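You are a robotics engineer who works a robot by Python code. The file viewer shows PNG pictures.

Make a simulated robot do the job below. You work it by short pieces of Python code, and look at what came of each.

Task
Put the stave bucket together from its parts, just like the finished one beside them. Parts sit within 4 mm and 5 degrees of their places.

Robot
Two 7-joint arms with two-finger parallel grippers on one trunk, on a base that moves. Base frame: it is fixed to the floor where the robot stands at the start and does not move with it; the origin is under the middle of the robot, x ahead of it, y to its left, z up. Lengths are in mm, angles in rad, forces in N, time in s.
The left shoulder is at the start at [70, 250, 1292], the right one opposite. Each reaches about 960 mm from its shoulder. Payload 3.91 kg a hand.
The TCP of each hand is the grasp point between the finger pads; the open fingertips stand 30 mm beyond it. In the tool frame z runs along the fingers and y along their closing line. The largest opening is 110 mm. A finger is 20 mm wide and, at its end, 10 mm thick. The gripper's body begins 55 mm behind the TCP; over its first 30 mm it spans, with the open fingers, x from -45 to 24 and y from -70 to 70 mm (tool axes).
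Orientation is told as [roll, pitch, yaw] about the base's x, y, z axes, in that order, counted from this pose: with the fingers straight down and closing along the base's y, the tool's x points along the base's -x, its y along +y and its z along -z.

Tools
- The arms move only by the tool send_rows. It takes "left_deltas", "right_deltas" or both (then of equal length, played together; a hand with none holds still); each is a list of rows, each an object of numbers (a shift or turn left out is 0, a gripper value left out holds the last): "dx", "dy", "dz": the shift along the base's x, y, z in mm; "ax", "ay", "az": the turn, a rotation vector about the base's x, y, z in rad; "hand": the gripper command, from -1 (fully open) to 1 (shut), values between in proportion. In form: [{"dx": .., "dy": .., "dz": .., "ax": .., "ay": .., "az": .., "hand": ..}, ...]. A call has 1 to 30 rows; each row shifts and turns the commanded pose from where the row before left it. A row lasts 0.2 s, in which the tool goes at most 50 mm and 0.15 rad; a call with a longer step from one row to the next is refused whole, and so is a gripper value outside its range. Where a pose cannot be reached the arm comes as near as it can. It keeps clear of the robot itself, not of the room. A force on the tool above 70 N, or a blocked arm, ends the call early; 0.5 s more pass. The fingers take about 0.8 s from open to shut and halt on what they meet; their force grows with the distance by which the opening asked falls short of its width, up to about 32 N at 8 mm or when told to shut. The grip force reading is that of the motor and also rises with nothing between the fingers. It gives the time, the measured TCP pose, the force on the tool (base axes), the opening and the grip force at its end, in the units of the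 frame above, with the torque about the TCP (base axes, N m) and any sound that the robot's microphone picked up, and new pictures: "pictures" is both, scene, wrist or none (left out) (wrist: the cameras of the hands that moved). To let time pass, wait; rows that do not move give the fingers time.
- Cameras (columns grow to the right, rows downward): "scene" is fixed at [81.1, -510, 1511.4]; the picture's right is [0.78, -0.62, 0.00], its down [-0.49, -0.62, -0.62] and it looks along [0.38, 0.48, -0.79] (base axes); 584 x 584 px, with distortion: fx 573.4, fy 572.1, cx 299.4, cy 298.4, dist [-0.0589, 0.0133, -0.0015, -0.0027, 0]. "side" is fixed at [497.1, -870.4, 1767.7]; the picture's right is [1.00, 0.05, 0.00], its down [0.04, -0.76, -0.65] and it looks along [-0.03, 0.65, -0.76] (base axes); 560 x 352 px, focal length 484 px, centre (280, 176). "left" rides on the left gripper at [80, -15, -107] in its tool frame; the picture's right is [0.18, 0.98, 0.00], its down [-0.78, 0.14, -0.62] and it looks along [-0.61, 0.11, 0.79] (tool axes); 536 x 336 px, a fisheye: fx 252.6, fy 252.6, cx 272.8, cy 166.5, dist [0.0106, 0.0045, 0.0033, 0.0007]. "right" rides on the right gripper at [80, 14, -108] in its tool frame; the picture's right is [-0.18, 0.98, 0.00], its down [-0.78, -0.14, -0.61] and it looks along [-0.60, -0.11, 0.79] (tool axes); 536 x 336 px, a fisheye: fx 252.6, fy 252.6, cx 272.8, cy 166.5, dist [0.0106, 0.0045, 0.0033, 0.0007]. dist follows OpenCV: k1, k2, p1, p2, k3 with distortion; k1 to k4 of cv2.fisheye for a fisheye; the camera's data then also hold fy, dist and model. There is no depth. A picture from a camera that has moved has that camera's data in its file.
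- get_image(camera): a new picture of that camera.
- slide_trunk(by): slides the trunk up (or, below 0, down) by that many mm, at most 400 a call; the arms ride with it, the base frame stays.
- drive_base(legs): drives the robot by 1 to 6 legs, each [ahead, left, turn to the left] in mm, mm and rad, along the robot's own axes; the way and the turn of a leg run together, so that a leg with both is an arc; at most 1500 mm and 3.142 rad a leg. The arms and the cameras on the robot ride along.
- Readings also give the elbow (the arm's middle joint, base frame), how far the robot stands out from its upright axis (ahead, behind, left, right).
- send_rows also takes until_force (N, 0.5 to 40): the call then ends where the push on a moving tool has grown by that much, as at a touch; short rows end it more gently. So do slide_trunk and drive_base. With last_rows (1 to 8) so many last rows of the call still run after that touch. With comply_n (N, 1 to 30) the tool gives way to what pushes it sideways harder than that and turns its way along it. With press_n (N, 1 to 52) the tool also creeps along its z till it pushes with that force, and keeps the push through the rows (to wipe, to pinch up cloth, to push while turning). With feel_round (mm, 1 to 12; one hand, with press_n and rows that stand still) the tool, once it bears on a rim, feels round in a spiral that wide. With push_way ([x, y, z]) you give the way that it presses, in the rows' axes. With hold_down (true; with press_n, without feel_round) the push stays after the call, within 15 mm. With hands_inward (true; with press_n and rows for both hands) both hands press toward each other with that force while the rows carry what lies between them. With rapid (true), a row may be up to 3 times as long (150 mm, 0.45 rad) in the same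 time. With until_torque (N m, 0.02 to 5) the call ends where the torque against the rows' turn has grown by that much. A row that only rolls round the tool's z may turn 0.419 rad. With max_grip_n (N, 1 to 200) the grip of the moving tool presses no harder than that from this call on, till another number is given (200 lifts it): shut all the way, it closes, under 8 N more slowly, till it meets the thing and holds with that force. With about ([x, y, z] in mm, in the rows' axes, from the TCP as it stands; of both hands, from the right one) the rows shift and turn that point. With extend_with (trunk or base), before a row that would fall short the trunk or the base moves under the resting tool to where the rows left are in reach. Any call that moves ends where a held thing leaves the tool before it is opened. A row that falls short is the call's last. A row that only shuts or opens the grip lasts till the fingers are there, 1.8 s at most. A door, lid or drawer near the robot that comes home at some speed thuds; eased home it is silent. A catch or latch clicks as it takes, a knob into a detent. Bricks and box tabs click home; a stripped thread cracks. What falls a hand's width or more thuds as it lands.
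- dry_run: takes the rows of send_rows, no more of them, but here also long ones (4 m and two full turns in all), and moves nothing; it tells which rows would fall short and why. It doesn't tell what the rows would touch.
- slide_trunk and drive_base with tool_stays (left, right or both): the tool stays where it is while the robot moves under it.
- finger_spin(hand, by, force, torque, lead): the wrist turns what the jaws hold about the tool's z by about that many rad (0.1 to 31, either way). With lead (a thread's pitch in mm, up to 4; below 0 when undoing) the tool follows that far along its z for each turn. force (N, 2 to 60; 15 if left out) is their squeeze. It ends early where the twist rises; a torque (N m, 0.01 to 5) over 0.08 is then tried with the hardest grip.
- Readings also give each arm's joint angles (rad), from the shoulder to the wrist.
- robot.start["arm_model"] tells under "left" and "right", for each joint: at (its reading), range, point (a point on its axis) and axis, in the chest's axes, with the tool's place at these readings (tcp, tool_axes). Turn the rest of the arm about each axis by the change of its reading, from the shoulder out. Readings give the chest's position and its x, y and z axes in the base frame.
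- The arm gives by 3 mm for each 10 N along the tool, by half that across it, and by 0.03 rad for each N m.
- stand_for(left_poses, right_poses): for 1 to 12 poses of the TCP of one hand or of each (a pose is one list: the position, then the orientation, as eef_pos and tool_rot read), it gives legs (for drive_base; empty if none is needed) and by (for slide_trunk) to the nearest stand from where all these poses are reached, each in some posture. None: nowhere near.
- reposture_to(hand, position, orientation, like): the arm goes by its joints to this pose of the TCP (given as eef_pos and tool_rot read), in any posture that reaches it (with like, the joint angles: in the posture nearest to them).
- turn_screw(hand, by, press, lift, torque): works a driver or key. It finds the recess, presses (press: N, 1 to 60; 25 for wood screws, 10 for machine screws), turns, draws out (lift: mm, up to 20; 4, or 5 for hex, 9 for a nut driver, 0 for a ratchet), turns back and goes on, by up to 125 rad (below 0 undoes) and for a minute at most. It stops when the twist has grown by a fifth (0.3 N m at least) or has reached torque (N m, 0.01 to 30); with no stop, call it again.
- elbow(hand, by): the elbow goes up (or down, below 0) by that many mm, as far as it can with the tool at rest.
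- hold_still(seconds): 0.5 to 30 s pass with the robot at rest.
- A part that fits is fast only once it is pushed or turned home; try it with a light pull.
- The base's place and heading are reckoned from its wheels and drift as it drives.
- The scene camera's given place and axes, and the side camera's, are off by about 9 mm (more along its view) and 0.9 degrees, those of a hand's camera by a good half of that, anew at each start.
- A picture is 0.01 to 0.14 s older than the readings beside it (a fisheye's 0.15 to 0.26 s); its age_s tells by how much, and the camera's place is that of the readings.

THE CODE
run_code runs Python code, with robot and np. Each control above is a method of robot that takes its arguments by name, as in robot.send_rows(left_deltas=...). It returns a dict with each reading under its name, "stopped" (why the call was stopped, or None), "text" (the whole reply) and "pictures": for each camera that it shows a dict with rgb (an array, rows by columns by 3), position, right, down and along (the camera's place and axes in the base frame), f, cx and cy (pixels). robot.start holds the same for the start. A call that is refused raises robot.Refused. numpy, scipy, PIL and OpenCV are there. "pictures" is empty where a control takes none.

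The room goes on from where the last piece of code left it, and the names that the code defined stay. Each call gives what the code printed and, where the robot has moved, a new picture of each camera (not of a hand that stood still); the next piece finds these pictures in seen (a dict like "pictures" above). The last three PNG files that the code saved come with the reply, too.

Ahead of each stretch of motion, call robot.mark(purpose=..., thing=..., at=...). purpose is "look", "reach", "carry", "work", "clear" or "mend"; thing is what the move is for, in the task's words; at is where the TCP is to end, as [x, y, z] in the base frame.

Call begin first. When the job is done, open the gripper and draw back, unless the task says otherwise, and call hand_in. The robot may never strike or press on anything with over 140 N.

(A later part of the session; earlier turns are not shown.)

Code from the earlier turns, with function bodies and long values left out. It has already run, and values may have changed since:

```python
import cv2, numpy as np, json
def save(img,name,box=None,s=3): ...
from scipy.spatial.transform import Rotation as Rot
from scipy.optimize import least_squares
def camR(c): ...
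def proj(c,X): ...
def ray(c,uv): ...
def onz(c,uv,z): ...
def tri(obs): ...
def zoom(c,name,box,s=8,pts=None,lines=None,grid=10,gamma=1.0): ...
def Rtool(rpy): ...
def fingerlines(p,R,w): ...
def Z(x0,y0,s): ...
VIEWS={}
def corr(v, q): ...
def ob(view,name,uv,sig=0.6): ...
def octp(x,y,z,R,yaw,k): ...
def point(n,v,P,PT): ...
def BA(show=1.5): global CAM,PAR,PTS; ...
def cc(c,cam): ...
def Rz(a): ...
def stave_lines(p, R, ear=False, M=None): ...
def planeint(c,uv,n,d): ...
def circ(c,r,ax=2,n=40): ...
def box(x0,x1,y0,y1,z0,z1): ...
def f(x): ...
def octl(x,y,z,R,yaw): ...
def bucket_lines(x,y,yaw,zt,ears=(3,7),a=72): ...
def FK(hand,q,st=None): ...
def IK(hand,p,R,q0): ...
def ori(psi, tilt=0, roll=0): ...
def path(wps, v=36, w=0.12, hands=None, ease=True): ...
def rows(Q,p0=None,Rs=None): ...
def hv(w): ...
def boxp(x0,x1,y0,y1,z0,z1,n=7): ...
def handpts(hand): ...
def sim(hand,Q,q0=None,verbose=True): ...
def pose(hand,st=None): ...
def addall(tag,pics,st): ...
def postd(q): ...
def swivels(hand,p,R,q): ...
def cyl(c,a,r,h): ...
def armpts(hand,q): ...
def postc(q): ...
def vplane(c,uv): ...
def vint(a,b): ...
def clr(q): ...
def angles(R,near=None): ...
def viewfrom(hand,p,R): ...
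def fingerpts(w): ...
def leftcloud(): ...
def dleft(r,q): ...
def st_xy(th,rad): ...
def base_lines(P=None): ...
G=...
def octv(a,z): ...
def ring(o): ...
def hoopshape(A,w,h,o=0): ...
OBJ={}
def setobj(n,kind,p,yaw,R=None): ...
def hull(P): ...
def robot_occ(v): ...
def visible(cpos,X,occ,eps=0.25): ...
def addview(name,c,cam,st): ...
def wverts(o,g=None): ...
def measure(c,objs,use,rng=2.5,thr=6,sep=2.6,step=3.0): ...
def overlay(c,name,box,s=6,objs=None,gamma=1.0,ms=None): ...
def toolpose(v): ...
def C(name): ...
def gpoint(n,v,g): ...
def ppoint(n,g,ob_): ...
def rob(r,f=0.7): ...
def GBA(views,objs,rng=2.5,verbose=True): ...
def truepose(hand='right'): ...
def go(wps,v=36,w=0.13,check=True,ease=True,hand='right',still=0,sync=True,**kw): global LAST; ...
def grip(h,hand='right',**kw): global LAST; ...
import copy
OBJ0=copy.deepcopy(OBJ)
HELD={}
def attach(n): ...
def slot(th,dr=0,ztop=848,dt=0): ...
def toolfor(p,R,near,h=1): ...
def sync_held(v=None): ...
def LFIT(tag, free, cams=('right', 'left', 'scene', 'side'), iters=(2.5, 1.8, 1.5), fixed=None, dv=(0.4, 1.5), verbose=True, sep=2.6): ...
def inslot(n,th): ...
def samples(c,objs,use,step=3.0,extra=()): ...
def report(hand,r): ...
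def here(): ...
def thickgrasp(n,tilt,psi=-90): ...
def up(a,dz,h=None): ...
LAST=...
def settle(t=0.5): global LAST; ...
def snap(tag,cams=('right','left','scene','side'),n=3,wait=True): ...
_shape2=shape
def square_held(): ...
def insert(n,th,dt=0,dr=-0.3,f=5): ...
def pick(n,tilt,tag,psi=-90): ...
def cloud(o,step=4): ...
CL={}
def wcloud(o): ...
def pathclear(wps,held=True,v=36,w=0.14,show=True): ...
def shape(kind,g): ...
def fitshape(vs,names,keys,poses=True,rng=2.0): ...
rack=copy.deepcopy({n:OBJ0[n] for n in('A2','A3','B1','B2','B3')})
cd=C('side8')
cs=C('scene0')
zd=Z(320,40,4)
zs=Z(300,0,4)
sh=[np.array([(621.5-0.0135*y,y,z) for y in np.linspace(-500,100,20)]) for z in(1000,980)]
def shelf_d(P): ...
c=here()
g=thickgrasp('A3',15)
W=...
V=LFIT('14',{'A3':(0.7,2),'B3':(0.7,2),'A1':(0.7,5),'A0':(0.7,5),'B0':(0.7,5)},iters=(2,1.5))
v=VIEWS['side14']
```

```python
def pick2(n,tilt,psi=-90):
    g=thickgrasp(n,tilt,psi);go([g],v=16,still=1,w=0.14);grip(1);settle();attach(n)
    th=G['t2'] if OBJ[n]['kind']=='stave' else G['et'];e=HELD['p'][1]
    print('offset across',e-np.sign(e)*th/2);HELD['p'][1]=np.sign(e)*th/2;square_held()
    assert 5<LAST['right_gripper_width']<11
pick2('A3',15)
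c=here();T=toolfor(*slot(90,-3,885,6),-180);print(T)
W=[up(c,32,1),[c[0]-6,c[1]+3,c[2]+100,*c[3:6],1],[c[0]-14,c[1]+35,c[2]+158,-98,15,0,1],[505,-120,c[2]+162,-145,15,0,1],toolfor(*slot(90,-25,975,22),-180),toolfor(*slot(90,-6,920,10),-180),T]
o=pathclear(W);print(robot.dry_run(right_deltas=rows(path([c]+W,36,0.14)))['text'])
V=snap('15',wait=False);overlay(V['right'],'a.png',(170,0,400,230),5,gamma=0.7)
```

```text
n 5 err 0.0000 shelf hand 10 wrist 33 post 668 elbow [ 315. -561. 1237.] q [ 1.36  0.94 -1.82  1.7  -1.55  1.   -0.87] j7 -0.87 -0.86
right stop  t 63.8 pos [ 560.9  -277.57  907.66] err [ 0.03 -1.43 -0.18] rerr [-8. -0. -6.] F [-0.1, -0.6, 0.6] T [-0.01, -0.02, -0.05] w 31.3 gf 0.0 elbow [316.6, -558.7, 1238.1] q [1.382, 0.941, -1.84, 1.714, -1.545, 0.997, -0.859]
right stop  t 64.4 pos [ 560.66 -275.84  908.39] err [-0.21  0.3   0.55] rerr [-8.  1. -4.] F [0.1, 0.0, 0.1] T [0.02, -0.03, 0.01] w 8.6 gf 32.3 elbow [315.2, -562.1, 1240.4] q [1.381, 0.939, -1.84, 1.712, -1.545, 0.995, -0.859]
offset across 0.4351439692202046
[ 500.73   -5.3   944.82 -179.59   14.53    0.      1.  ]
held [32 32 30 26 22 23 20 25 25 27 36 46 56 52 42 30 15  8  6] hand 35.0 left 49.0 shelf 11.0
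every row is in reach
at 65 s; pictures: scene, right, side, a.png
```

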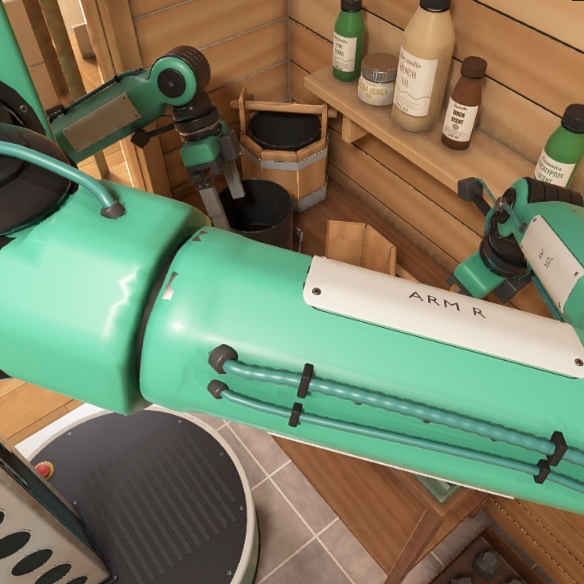

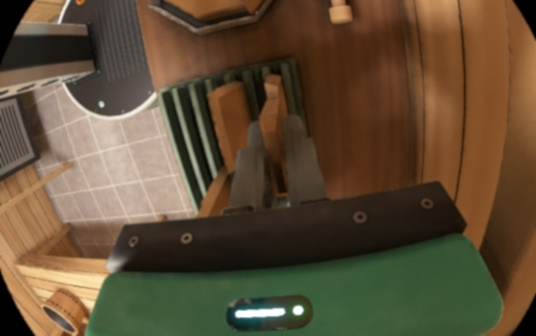

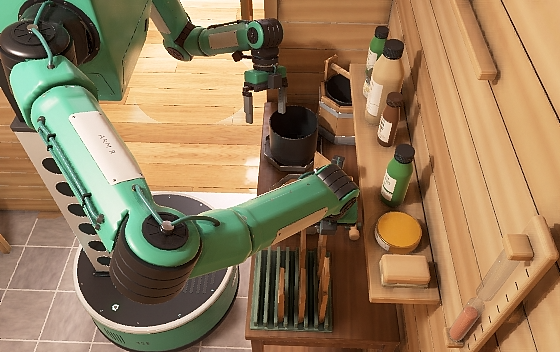

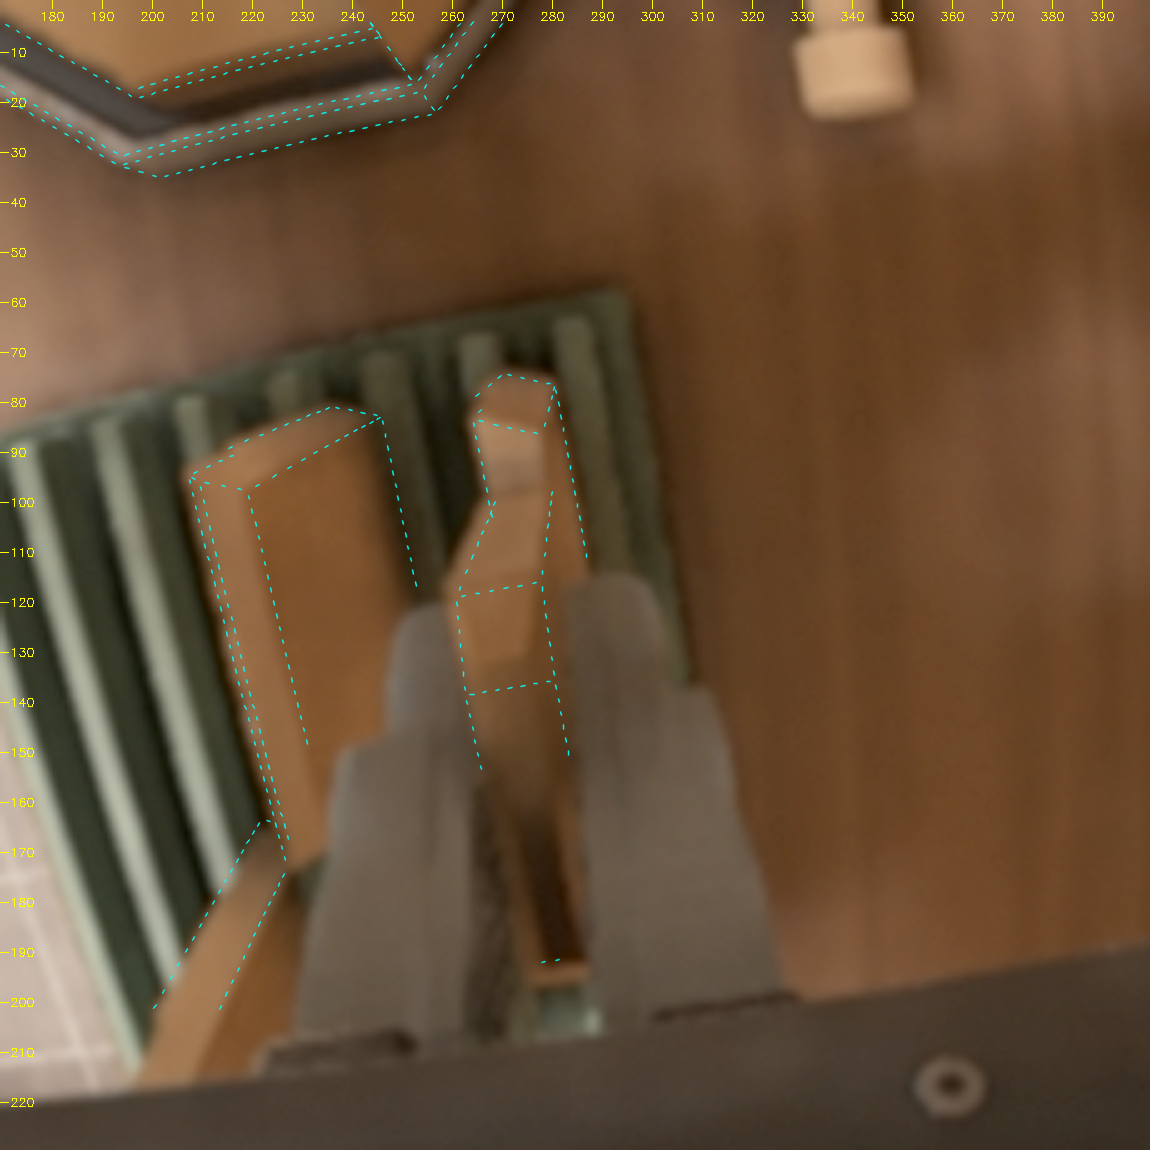

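```python
_shape3=shape
def shape(kind,g):
    V,E,Cx=_shape3(kind,g)
    if kind=='ear': V[48:50,0]+=1.5;V[50:52,0]-=1.5
    return V,E,Cx
G['et']=9.1;HELD['p'][1]=np.sign(HELD['p'][1])*G['et']/2
robot.mark(purpose='carry',thing='first eared stave into the base',at=toolfor(*slot(90,0,846),-180)[:3].tolist())
go(W,w=0.14)
V=snap('16');sync_held();inslot('A3',90)
V=LFIT('16',{'A3':(1.0,6),'A1':(0.7,5)});inslot('A3',90);inslot('A1',45)
overlay(V['right'],'a.png',(170,0,440,220),5,gamma=0.7);overlay(V['left'],'b.png',(215,90,375,230),8,gamma=0.7);overlay(V['side'],'c.png',(260,90,370,240),8)
```

```text
n 19 err 0.0000 shelf hand 11 wrist 33 post 349 elbow [ 451. -360. 1237.] q [ 1.44  0.33 -1.87  1.9  -2.07  1.31  1.68] j7 -0.86 1.69
right stop  t 69.2 pos [500.54  -4.7  943.74] err [-0.18  0.6  -1.07] rerr [-1. -3.  4.] F [-0.4, 0.7, -0.9] T [0.0, -0.01, 0.02] w 8.6 gf 31.8 elbow [453.1, -361.2, 1231.0] q [1.438, 0.33, -1.864, 1.904, -2.073, 1.319, 1.682]
A3 slot 90 top r,t,z [ -3.02   6.33 884.15] foot r,t,z [ -3.25   6.01 744.15] rot deg [-0.13  0.09  0.19]
{'ri:base': (40, 0.11), 'ri:A1': (33, 0.15), 'ri:A3': (47, 0.24), 'le:base': (68, 0.3), 'le:A1': (15, 0.38), 'le:A3': (79, 0.26), 'sc:base': (39, 0.07), 'si:base': (37, 0.18), 'si:A1': (1, 0.01), 'si:A3': (5, 0.19)}
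A3 moved [ 1.  -0.7  1.5 -9.  -0.4 -4.8] sd [0.3 0.3 0.8 2.1 3.5 4.4]
A1 moved [ 0.5  0.3  0.  -0.9  0.8  0.5] sd [0.4 0.4 0.7 4.6 4.7 4.2]
views {'right16': [0.7, 0.1, -0.2, 0.2, -2.0, -1.5], 'left16': [-0.1, 0.3, -0.2, 1.6, -0.1, 0.7], 'scene16': [-0.0, 0.0, -0.0, -0.0, 0.2, -0.4], 'side16': [0.0, -0.0, -0.0, -0.1, 0.2, 0.6]}
A3 slot 90 top r,t,z [ -3.77   5.34 885.64] foot r,t,z [ -5.26   4.97 745.65] rot deg [-0.15  0.61 -0.08]
A1 slot 45 top r,t,z [ -0.3   -0.22 843.33] foot r,t,z [ -0.86  -0.44 703.33] rot deg [-0.09  0.23 -0.07]
at 70 s; pictures: scene, right, side, a.png, b.png, c.png
```

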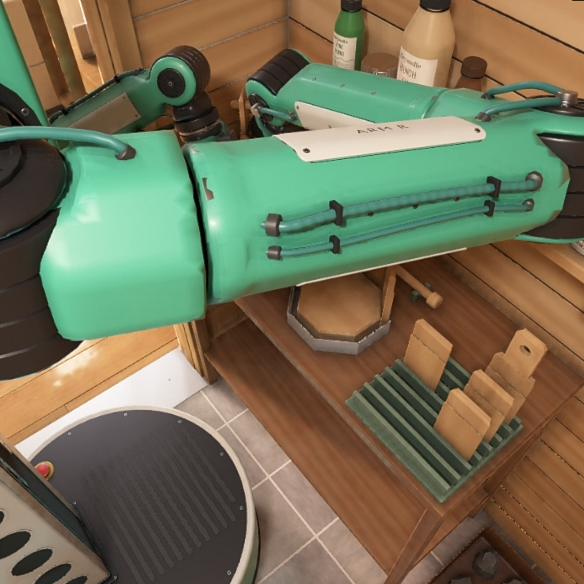

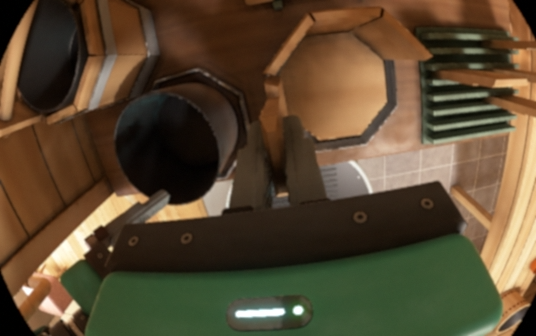

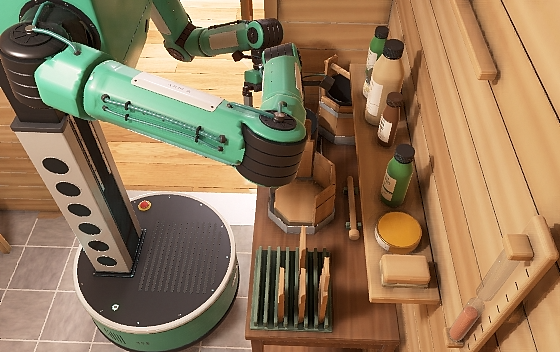

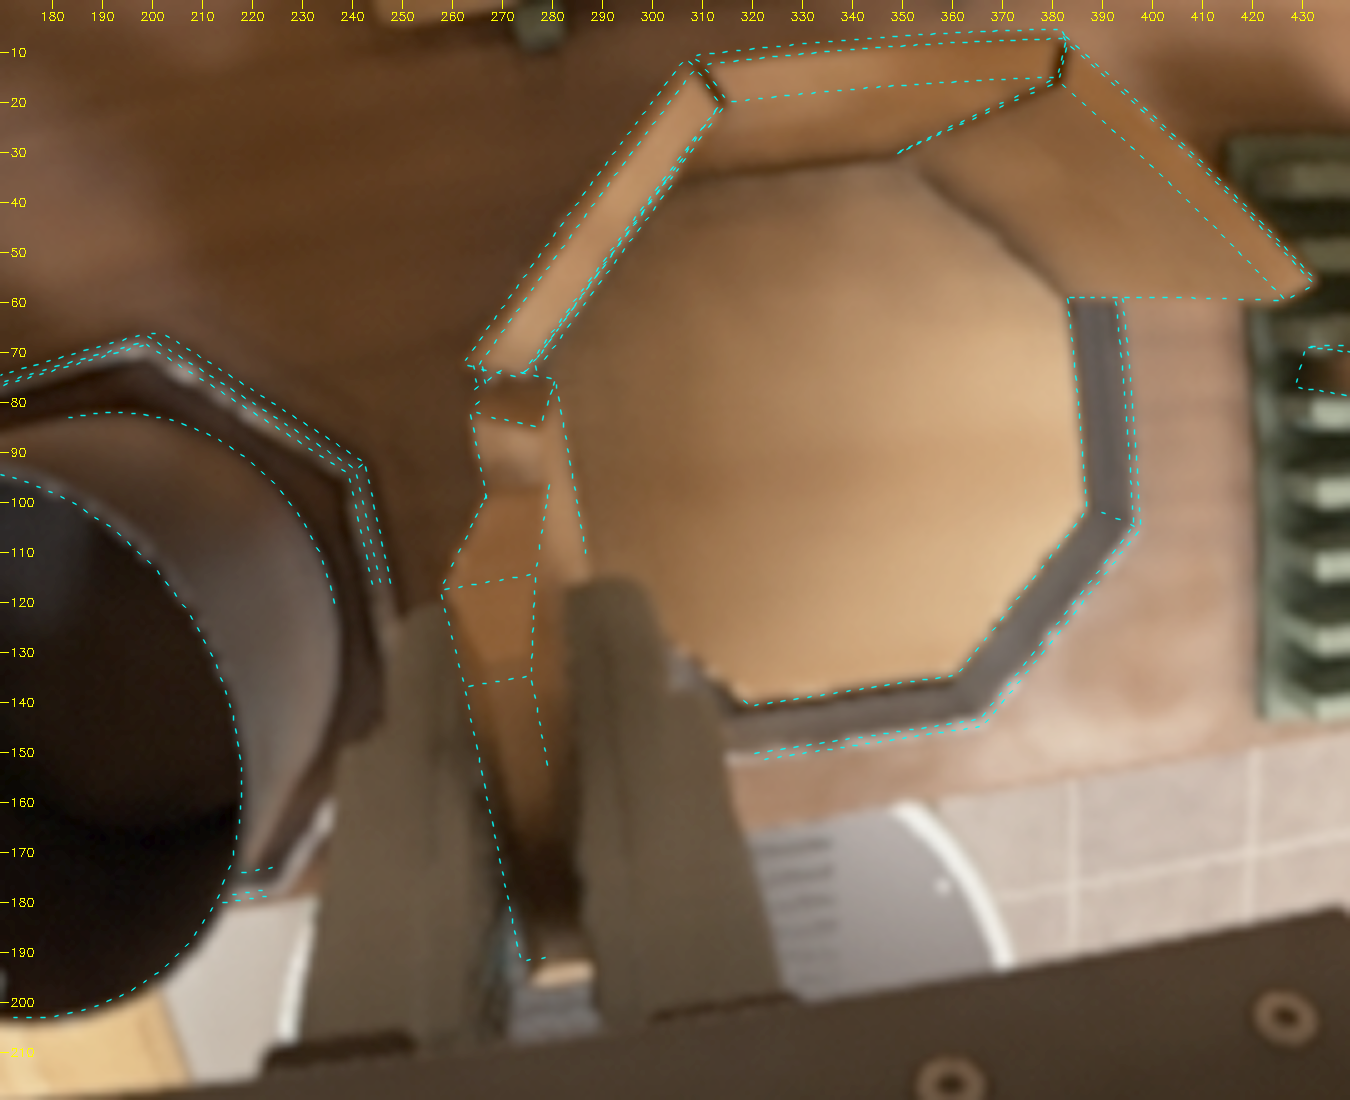

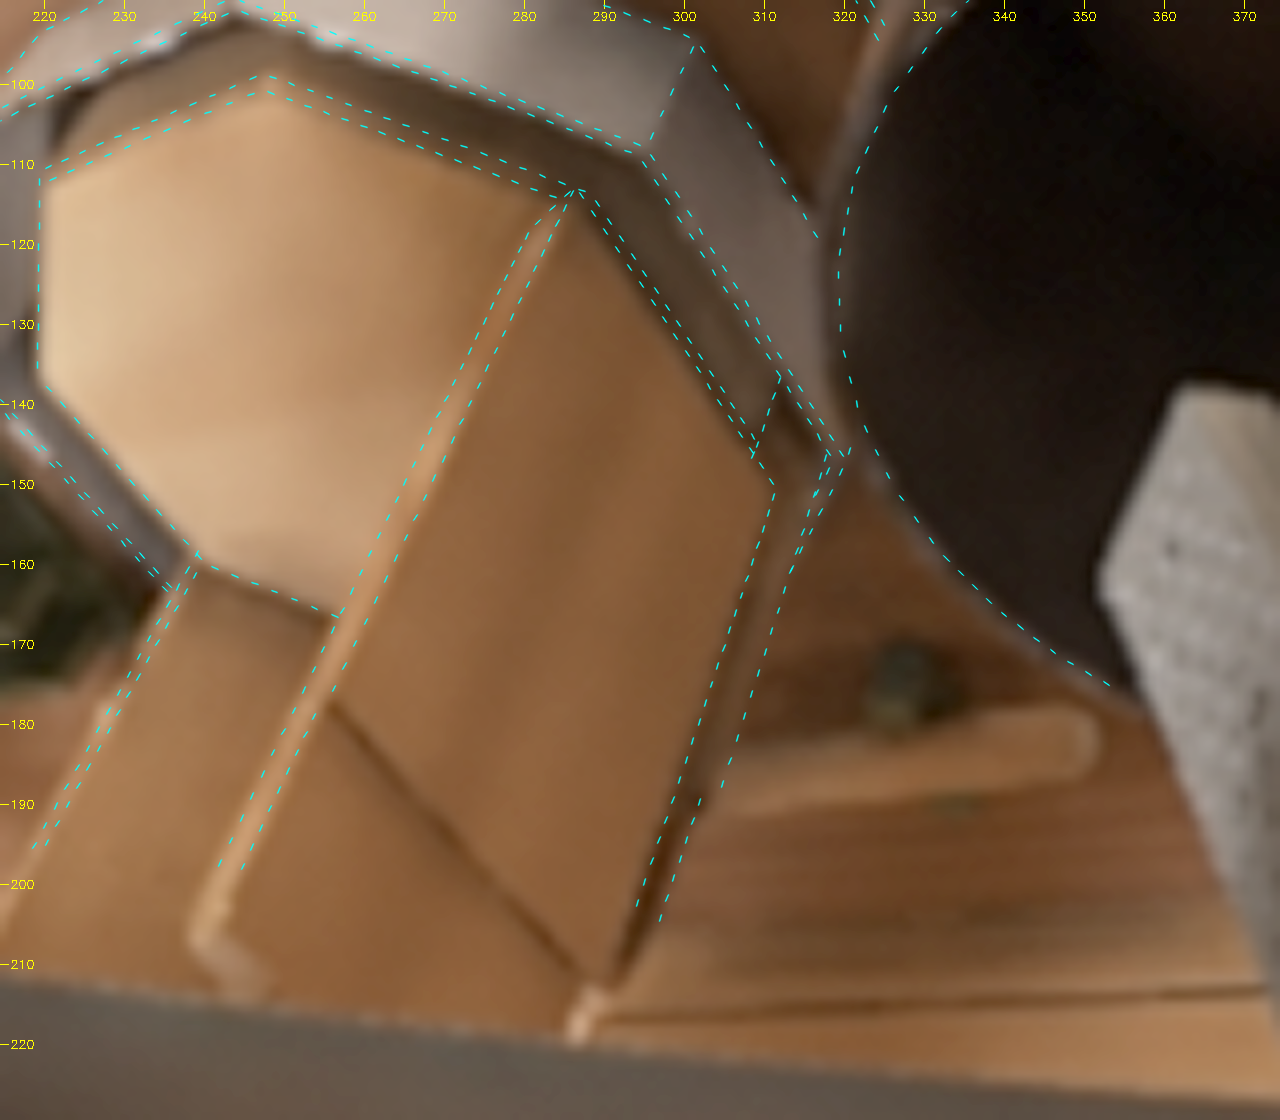

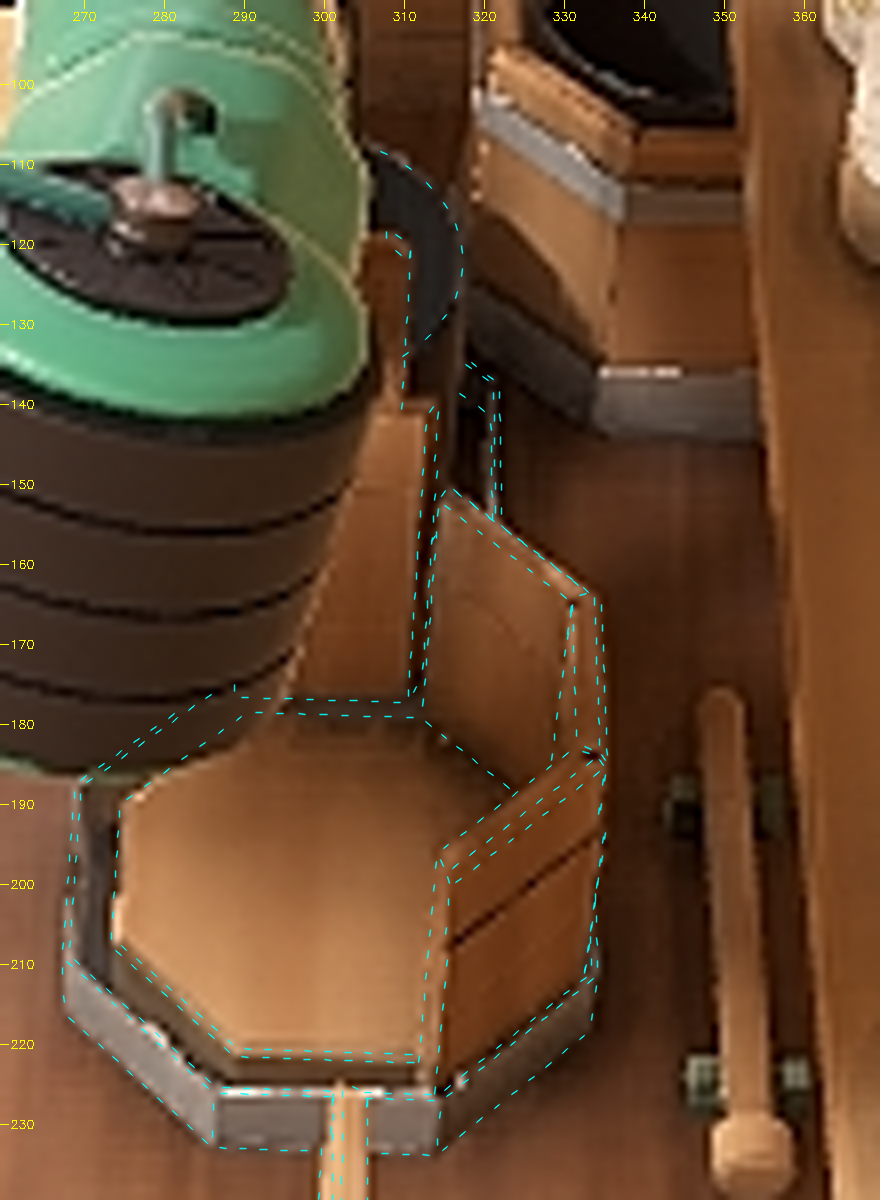

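```python
zt=insert('A3',90,0.1,-0.5)
V=snap('17');sync_held();V=LFIT('17',{'A3':(0.7,5),'A1':(0.7,5),'A0':(0.5,3),'B0':(0.5,3)},iters=(2,1.5));inslot('A3',90);inslot('A1',45);inslot('A0',0);inslot('B0',315)
overlay(V['right'],'a.png',(200,0,470,220),5,gamma=0.7);overlay(V['left'],'b.png',(215,70,375,230),7,gamma=0.7)
```

```text
n 11 err 0.0001 shelf hand 43 wrist 131 post 347 elbow [ 448. -354. 1207.] q [ 1.37  0.31 -1.9   1.83 -2.14  1.25  1.67] j7 1.67 1.68
right stop stopped in row 11 (right hand): the force on the tool change t 72.5 pos [505.5   -1.98 903.31] err [-0.1  -0.03  2.93] rerr [-1. -0. -0.] F [-0.4, 0.3, -0.8] T [-0.02, 0.0, -0.04] w 8.6 gf 31.8 elbow [450.1, -354.7, 1206.4] q [1.377, 0.314, -1.901, 1.836, -2.133, 1.26, 1.676]
A3 slot 90 top r,t,z [ -0.38   0.16 844.94] foot r,t,z [ -0.52   0.12 704.94] rot deg [-0.02  0.06 -0.03]
{'ri:base': (73, 0.3), 'ri:A0': (25, 0.39), 'ri:B0': (18, 0.53), 'ri:A1': (71, 0.65), 'ri:A3': (44, 0.4), 'le:base': (66, 0.26), 'le:A1': (5, 0.61), 'le:A3': (59, 0.2), 'sc:base': (38, 0.07), 'sc:B0': (6, 0.12), 'si:base': (32, 0.19), 'si:A0': (9, 0.5), 'si:B0': (10, 0.26), 'si:A1': (8, 0.13), 'si:A3': (12, 0.15)}
A3 moved [ 0.2 -0.2 -0.2  0.5  1.9  2. ] sd [0.3 0.3 0.7 3.3 3.7 4.3]
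A1 moved [-0.2 -0.3  0.3 -0.2 -0.   1. ] sd [0.4 0.5 0.7 5.  4.8 4. ]
A0 moved [-0.2  0.1 -0.1  0.2 -0.4  0.1] sd [0.2 0.5 0.5 3.  2.9 2.9]
B0 moved [-0.1 -0.2  0.   0.1  0.5 -0.3] sd [0.3 0.4 0.5 2.9 2.8 2.9]
views {'right17': [0.7, 0.1, 0.0, 0.7, -1.6, -1.9], 'left17': [-0.1, 0.3, -0.2, 1.7, -0.1, 0.9], 'scene17': [-0.0, 0.0, -0.0, -0.0, 0.2, -0.4], 'side17': [0.0, -0.0, -0.0, -0.1, 0.3, 0.8]}
A3 slot 90 top r,t,z [ -0.63  -0.03 844.79] foot r,t,z [ -0.7    0.24 704.79] rot deg [0.11 0.03 0.08]
A1 slot 45 top r,t,z [ -0.65  -0.32 843.63] foot r,t,z [ -1.22  -0.55 703.63] rot deg [-0.1   0.23 -0.01]
A0 slot 0 top r,t,z [ -0.97  -0.31 846.45] foot r,t,z [ -1.77  -0.06 706.45] rot deg [ 0.1   0.33 -0.15]
B0 slot 315 top r,t,z [ -0.5   -1.25 844.85] foot r,t,z [ -1.68  -0.46 704.86] rot deg [0.33 0.48 0.02]
at 73 s; pictures: scene, right, side, a.png, b.png
```

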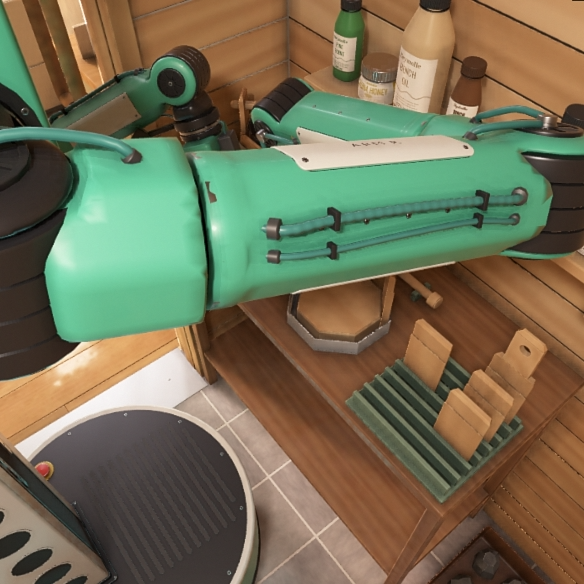

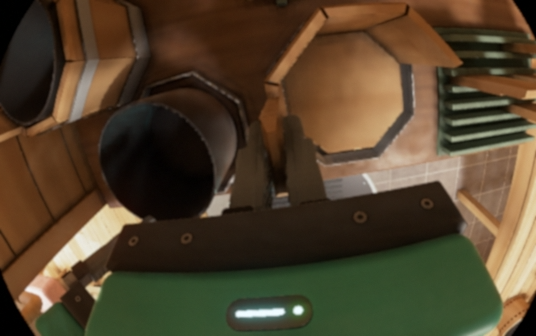

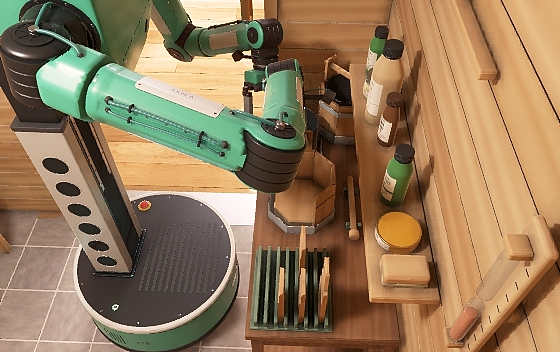

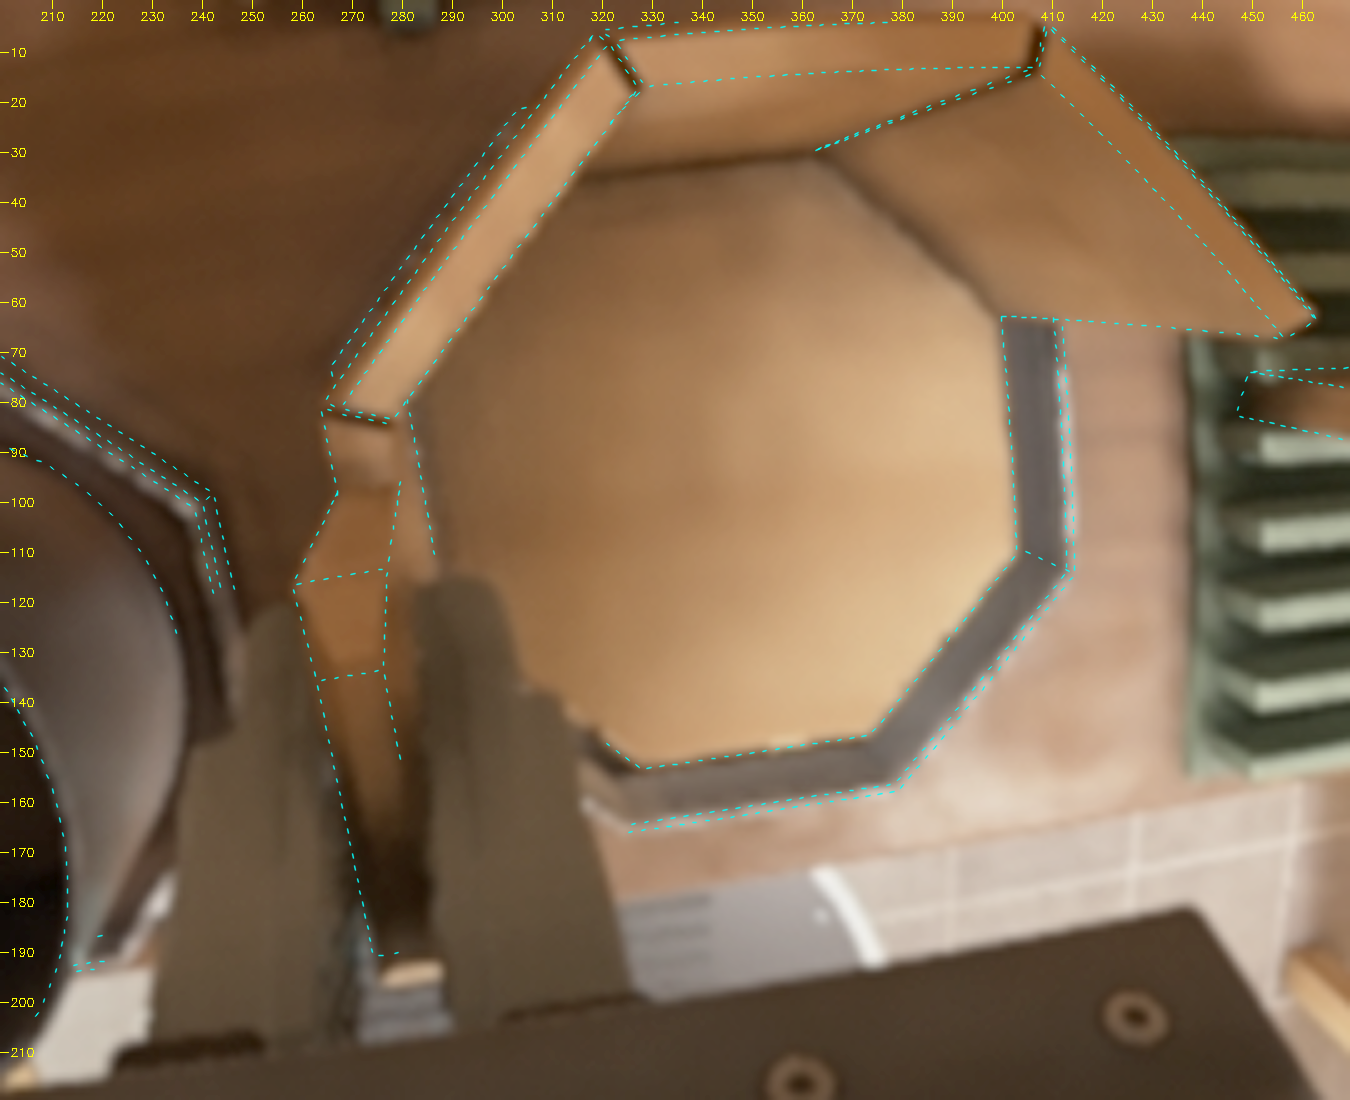

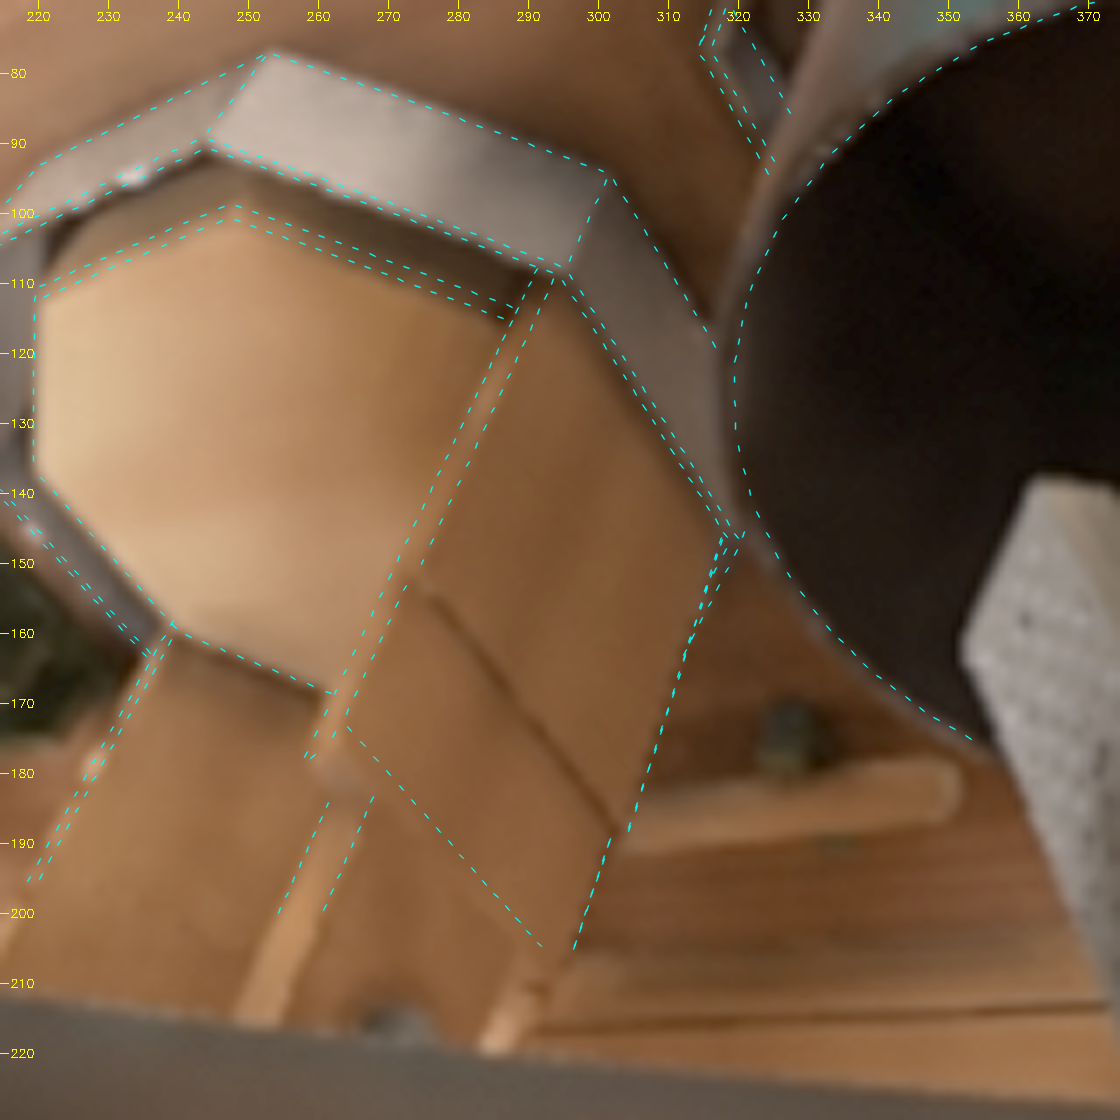

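```python
robot.mark(purpose='clear',thing='first eared stave',at=up(here(),52)[:3].tolist())
grip(hv(28));c=here()
g=thickgrasp('B3',0);print(g)
W=[up(c,52,hv(28)),[505,-120,975,-150,10,0,hv(30)],[530,-310,975,-102,3,0,hv(30)],up(g-[1,0,0,0,0,0,0],50,hv(30))]
o=pathclear(W,held=False)
robot.mark(purpose='reach',thing='second eared stave',at=g[:3].tolist())
go(W,w=0.14)
V=snap('18');V=LFIT('18',{'B3':(0.7,2)},iters=(2,1.5))
pick2('B3',0)
HELD['R']=HELD['R']@Rot.from_euler('y',0.008).as_matrix()
c=here();T=toolfor(*slot(270,1,885,-6),0);print(T)
W=[up(c,32,1),[c[0]-1,-335,c[2]+42,-88,0,0,1],[c[0]-2,-270,c[2]+42,-76,0,0,1],[550,-225,c[2]+42,-50,0,0,1],[520,-190,c[2]+41,-22,0,0,1],[498,-169,c[2]+39,-4,0,0,1],T]
o=pathclear(W)
```

```text
right stop  t 73.8 pos [506.83  -3.99 904.43] err [ 1.23 -2.04  4.05] rerr [-1.  0.  1.] F [-0.6, 0.1, -0.4] T [-0.03, -0.02, -0.02] w 27.6 gf 0.0 elbow [447.6, -355.0, 1209.1] q [1.377, 0.312, -1.899, 1.834, -2.131, 1.26, 1.672]
[ 562.9  -383.76  907.75  -88.41    0.      0.      0.42]
held [0 0 0 0 0 0 0 0 0 0 0 0 0 0 0] hand 9.0 left 45.0 shelf 17.0
n 15 err 0.0000 shelf hand 17 wrist 34 post 349 elbow [ 288. -584. 1297.] q [ 1.64  1.04 -2.05  1.73 -1.6   1.16 -0.91] j7 -0.91 1.67
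right stop  t 77.9 pos [ 560.52 -384.27  957.86] err [-1.38 -0.51  0.11] rerr [ 6.  1. -6.] F [-0.1, 0.0, -0.3] T [0.03, 0.01, -0.01] w 30.2 gf 0.0 elbow [284.3, -584.9, 1290.9] q [1.604, 1.051, -2.0, 1.74, -1.618, 1.169, -0.901]
{'ri:B3': (60, 0.45), 'le:base': (66, 0.28), 'si:B3': (35, 0.26)}
B3 moved [ 0.2  0.4 -0.1  0.2 -1.4 -1.1] sd [0.3 0.5 0.7 1.9 1.5 1.9]
views {'right18': [0.1, -0.2, -0.1, -1.0, 0.2, 0.4], 'left18': [-0.3, -0.0, 0.3, 0.7, 0.1, 1.0], 'scene18': [0.0, 0.0, -0.0, 0.1, 0.0, -0.0], 'side18': [0.0, 0.0, -0.0, 0.1, 0.0, 0.2]}
n 6 err 0.0000 shelf hand 9 wrist 33 post 726 elbow [ 300. -577. 1273.] q [ 1.52  1.   -2.02  1.67 -1.65  1.08 -0.9 ] j7 -0.9 -0.9
right stop  t 80.0 pos [ 565.47 -381.11  905.51] err [ 2.4   2.3  -2.12] rerr [-3.  5.  3.] F [-0.2, 0.1, 0.1] T [-0.01, 0.03, 0.01] w 32.1 gf 0.0 elbow [302.5, -577.5, 1271.7] q [1.541, 0.995, -2.046, 1.672, -1.644, 1.079, -0.899]
right stop  t 80.8 pos [ 564.03 -382.09  904.99] err [ 0.97  1.33 -2.64] rerr [-5.  1.  3.] F [0.2, 0.7, 0.4] T [-0.01, 0.02, -0.01] w 8.6 gf 31.3 elbow [302.5, -577.5, 1271.7] q [1.541, 0.993, -2.047, 1.676, -1.649, 1.08, -0.894]
offset across -0.8335876750985283
[ 502.72 -158.72  942.02    0.41   -0.28    0.46    1.  ]
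held [34 34 34 33 29 27 26 26 28 27 22 18 15 14 10] hand 35.0 left 188.0 shelf 6.0
at 81 s; pictures: scene, right, side
```

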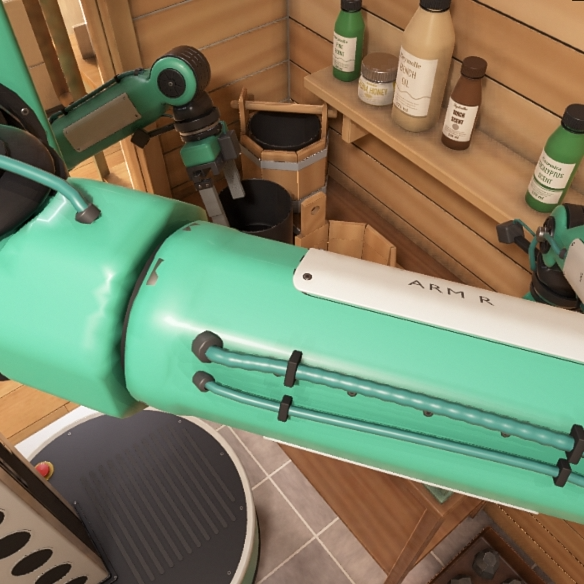

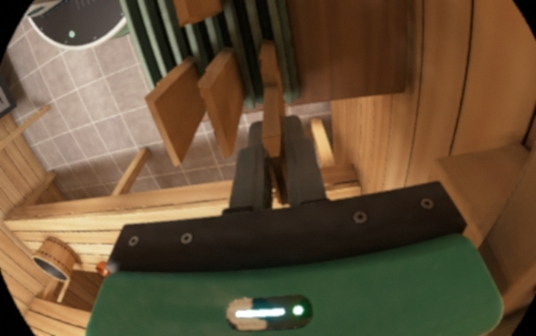

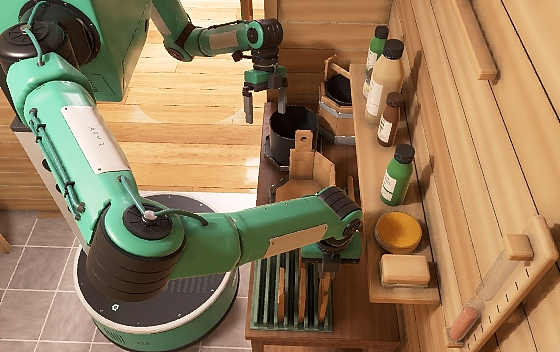

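```python
W=[up(c,28,1),[c[0]-8,-345,c[2]+44,-88,0,0,1],[c[0]-11,-275,c[2]+44,-79,0,0,1],[546,-224,c[2]+44,-52,0,0,1],[518,-190,c[2]+42,-22,0,0,1],[498,-169,c[2]+39,-4,0,0,1],T]
o=pathclear(W);assert o[:-3,0].min()>12
robot.mark(purpose='carry',thing='second eared stave into the base',at=toolfor(*slot(270,0,846),0)[:3].tolist())
go(W,w=0.14)
V=snap('19');sync_held();inslot('B3',270)
V=LFIT('19',{'B3':(1.0,6),'B0':(0.7,5),'A3':(0.7,5)});inslot('B3',270);inslot('B0',315);inslot('A3',90)
overlay(V['right'],'a.png',(170,0,440,220),5,gamma=0.7);overlay(V['left'],'b.png',(175,90,335,230),8,gamma=0.7);overlay(V['side'],'c.png',(260,120,370,250),8)
```

```text
held [34 34 28 25 21 19 20 23 27 26 22 18 16 14 10] hand 35.0 left 188.0 shelf 8.0
n 15 err 0.0000 shelf hand 8 wrist 32 post 500 elbow [ 400. -476. 1291.] q [ 1.61  0.64 -2.05  1.94 -1.73  1.14 -1.82] j7 -1.82 -0.78
right stop  t 84.8 pos [ 501.65 -156.    943.38] err [-1.07  2.73  1.36] rerr [ 0.  2. -1.] F [-0.4, 1.1, -0.8] T [-0.02, -0.03, 0.01] w 8.6 gf 31.8 elbow [403.5, -478.2, 1292.4] q [1.602, 0.648, -2.047, 1.95, -1.733, 1.143, -1.812]
B3 slot 270 top r,t,z [ -1.99  -6.91 886.56] foot r,t,z [ -2.01  -7.31 746.56] rot deg [-0.16  0.01  0.01]
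{'ri:base': (27, 0.7), 'ri:B0': (9, 0.27), 'ri:A3': (107, 0.36), 'ri:B3': (81, 0.38), 'le:base': (66, 0.17), 'le:A3': (66, 0.26), 'le:B3': (39, 0.14), 'si:base': (32, 0.14), 'si:B0': (9, 0.32), 'si:A3': (1, 0.36), 'si:B3': (28, 0.29)}
B3 moved [-0.9 -0.3 -0.1 -1.6  2.  -1.3] sd [0.3 0.3 0.7 2.  3.1 5.1]
B0 moved [ 0.  -0.2 -0.1 -0.3  0.5  0.4] sd [0.6 0.5 0.7 4.4 4.8 4.9]
A3 moved [-0.7  0.8 -0.2 -2.8 -2.9 -4. ] sd [0.2 0.3 0.4 3.4 2.6 4.2]
views {'right19': [-0.3, -0.2, -0.2, -2.0, 2.5, -1.4], 'left19': [-0.2, 0.1, 0.3, 1.3, -0.6, 1.3], 'scene19': [-0.1, -0.0, 0.0, -0.3, 0.6, -0.1], 'side19': [0.0, 0.0, -0.0, 0.3, 0.4, 0.7]}
B3 slot 270 top r,t,z [ -1.7   -7.8  886.46] foot r,t,z [ -1.5   -8.48 746.46] rot deg [-0.28 -0.08 -0.07]
B0 slot 315 top r,t,z [ -0.37  -1.35 844.76] foot r,t,z [ -1.57  -0.63 704.76] rot deg [0.29 0.49 0.04]
A3 slot 90 top r,t,z [  0.22   0.62 844.59] foot r,t,z [ -0.25   0.5  704.59] rot deg [-0.05  0.19 -0.15]
at 85 s; pictures: scene, right, side, a.png, b.png, c.png
```

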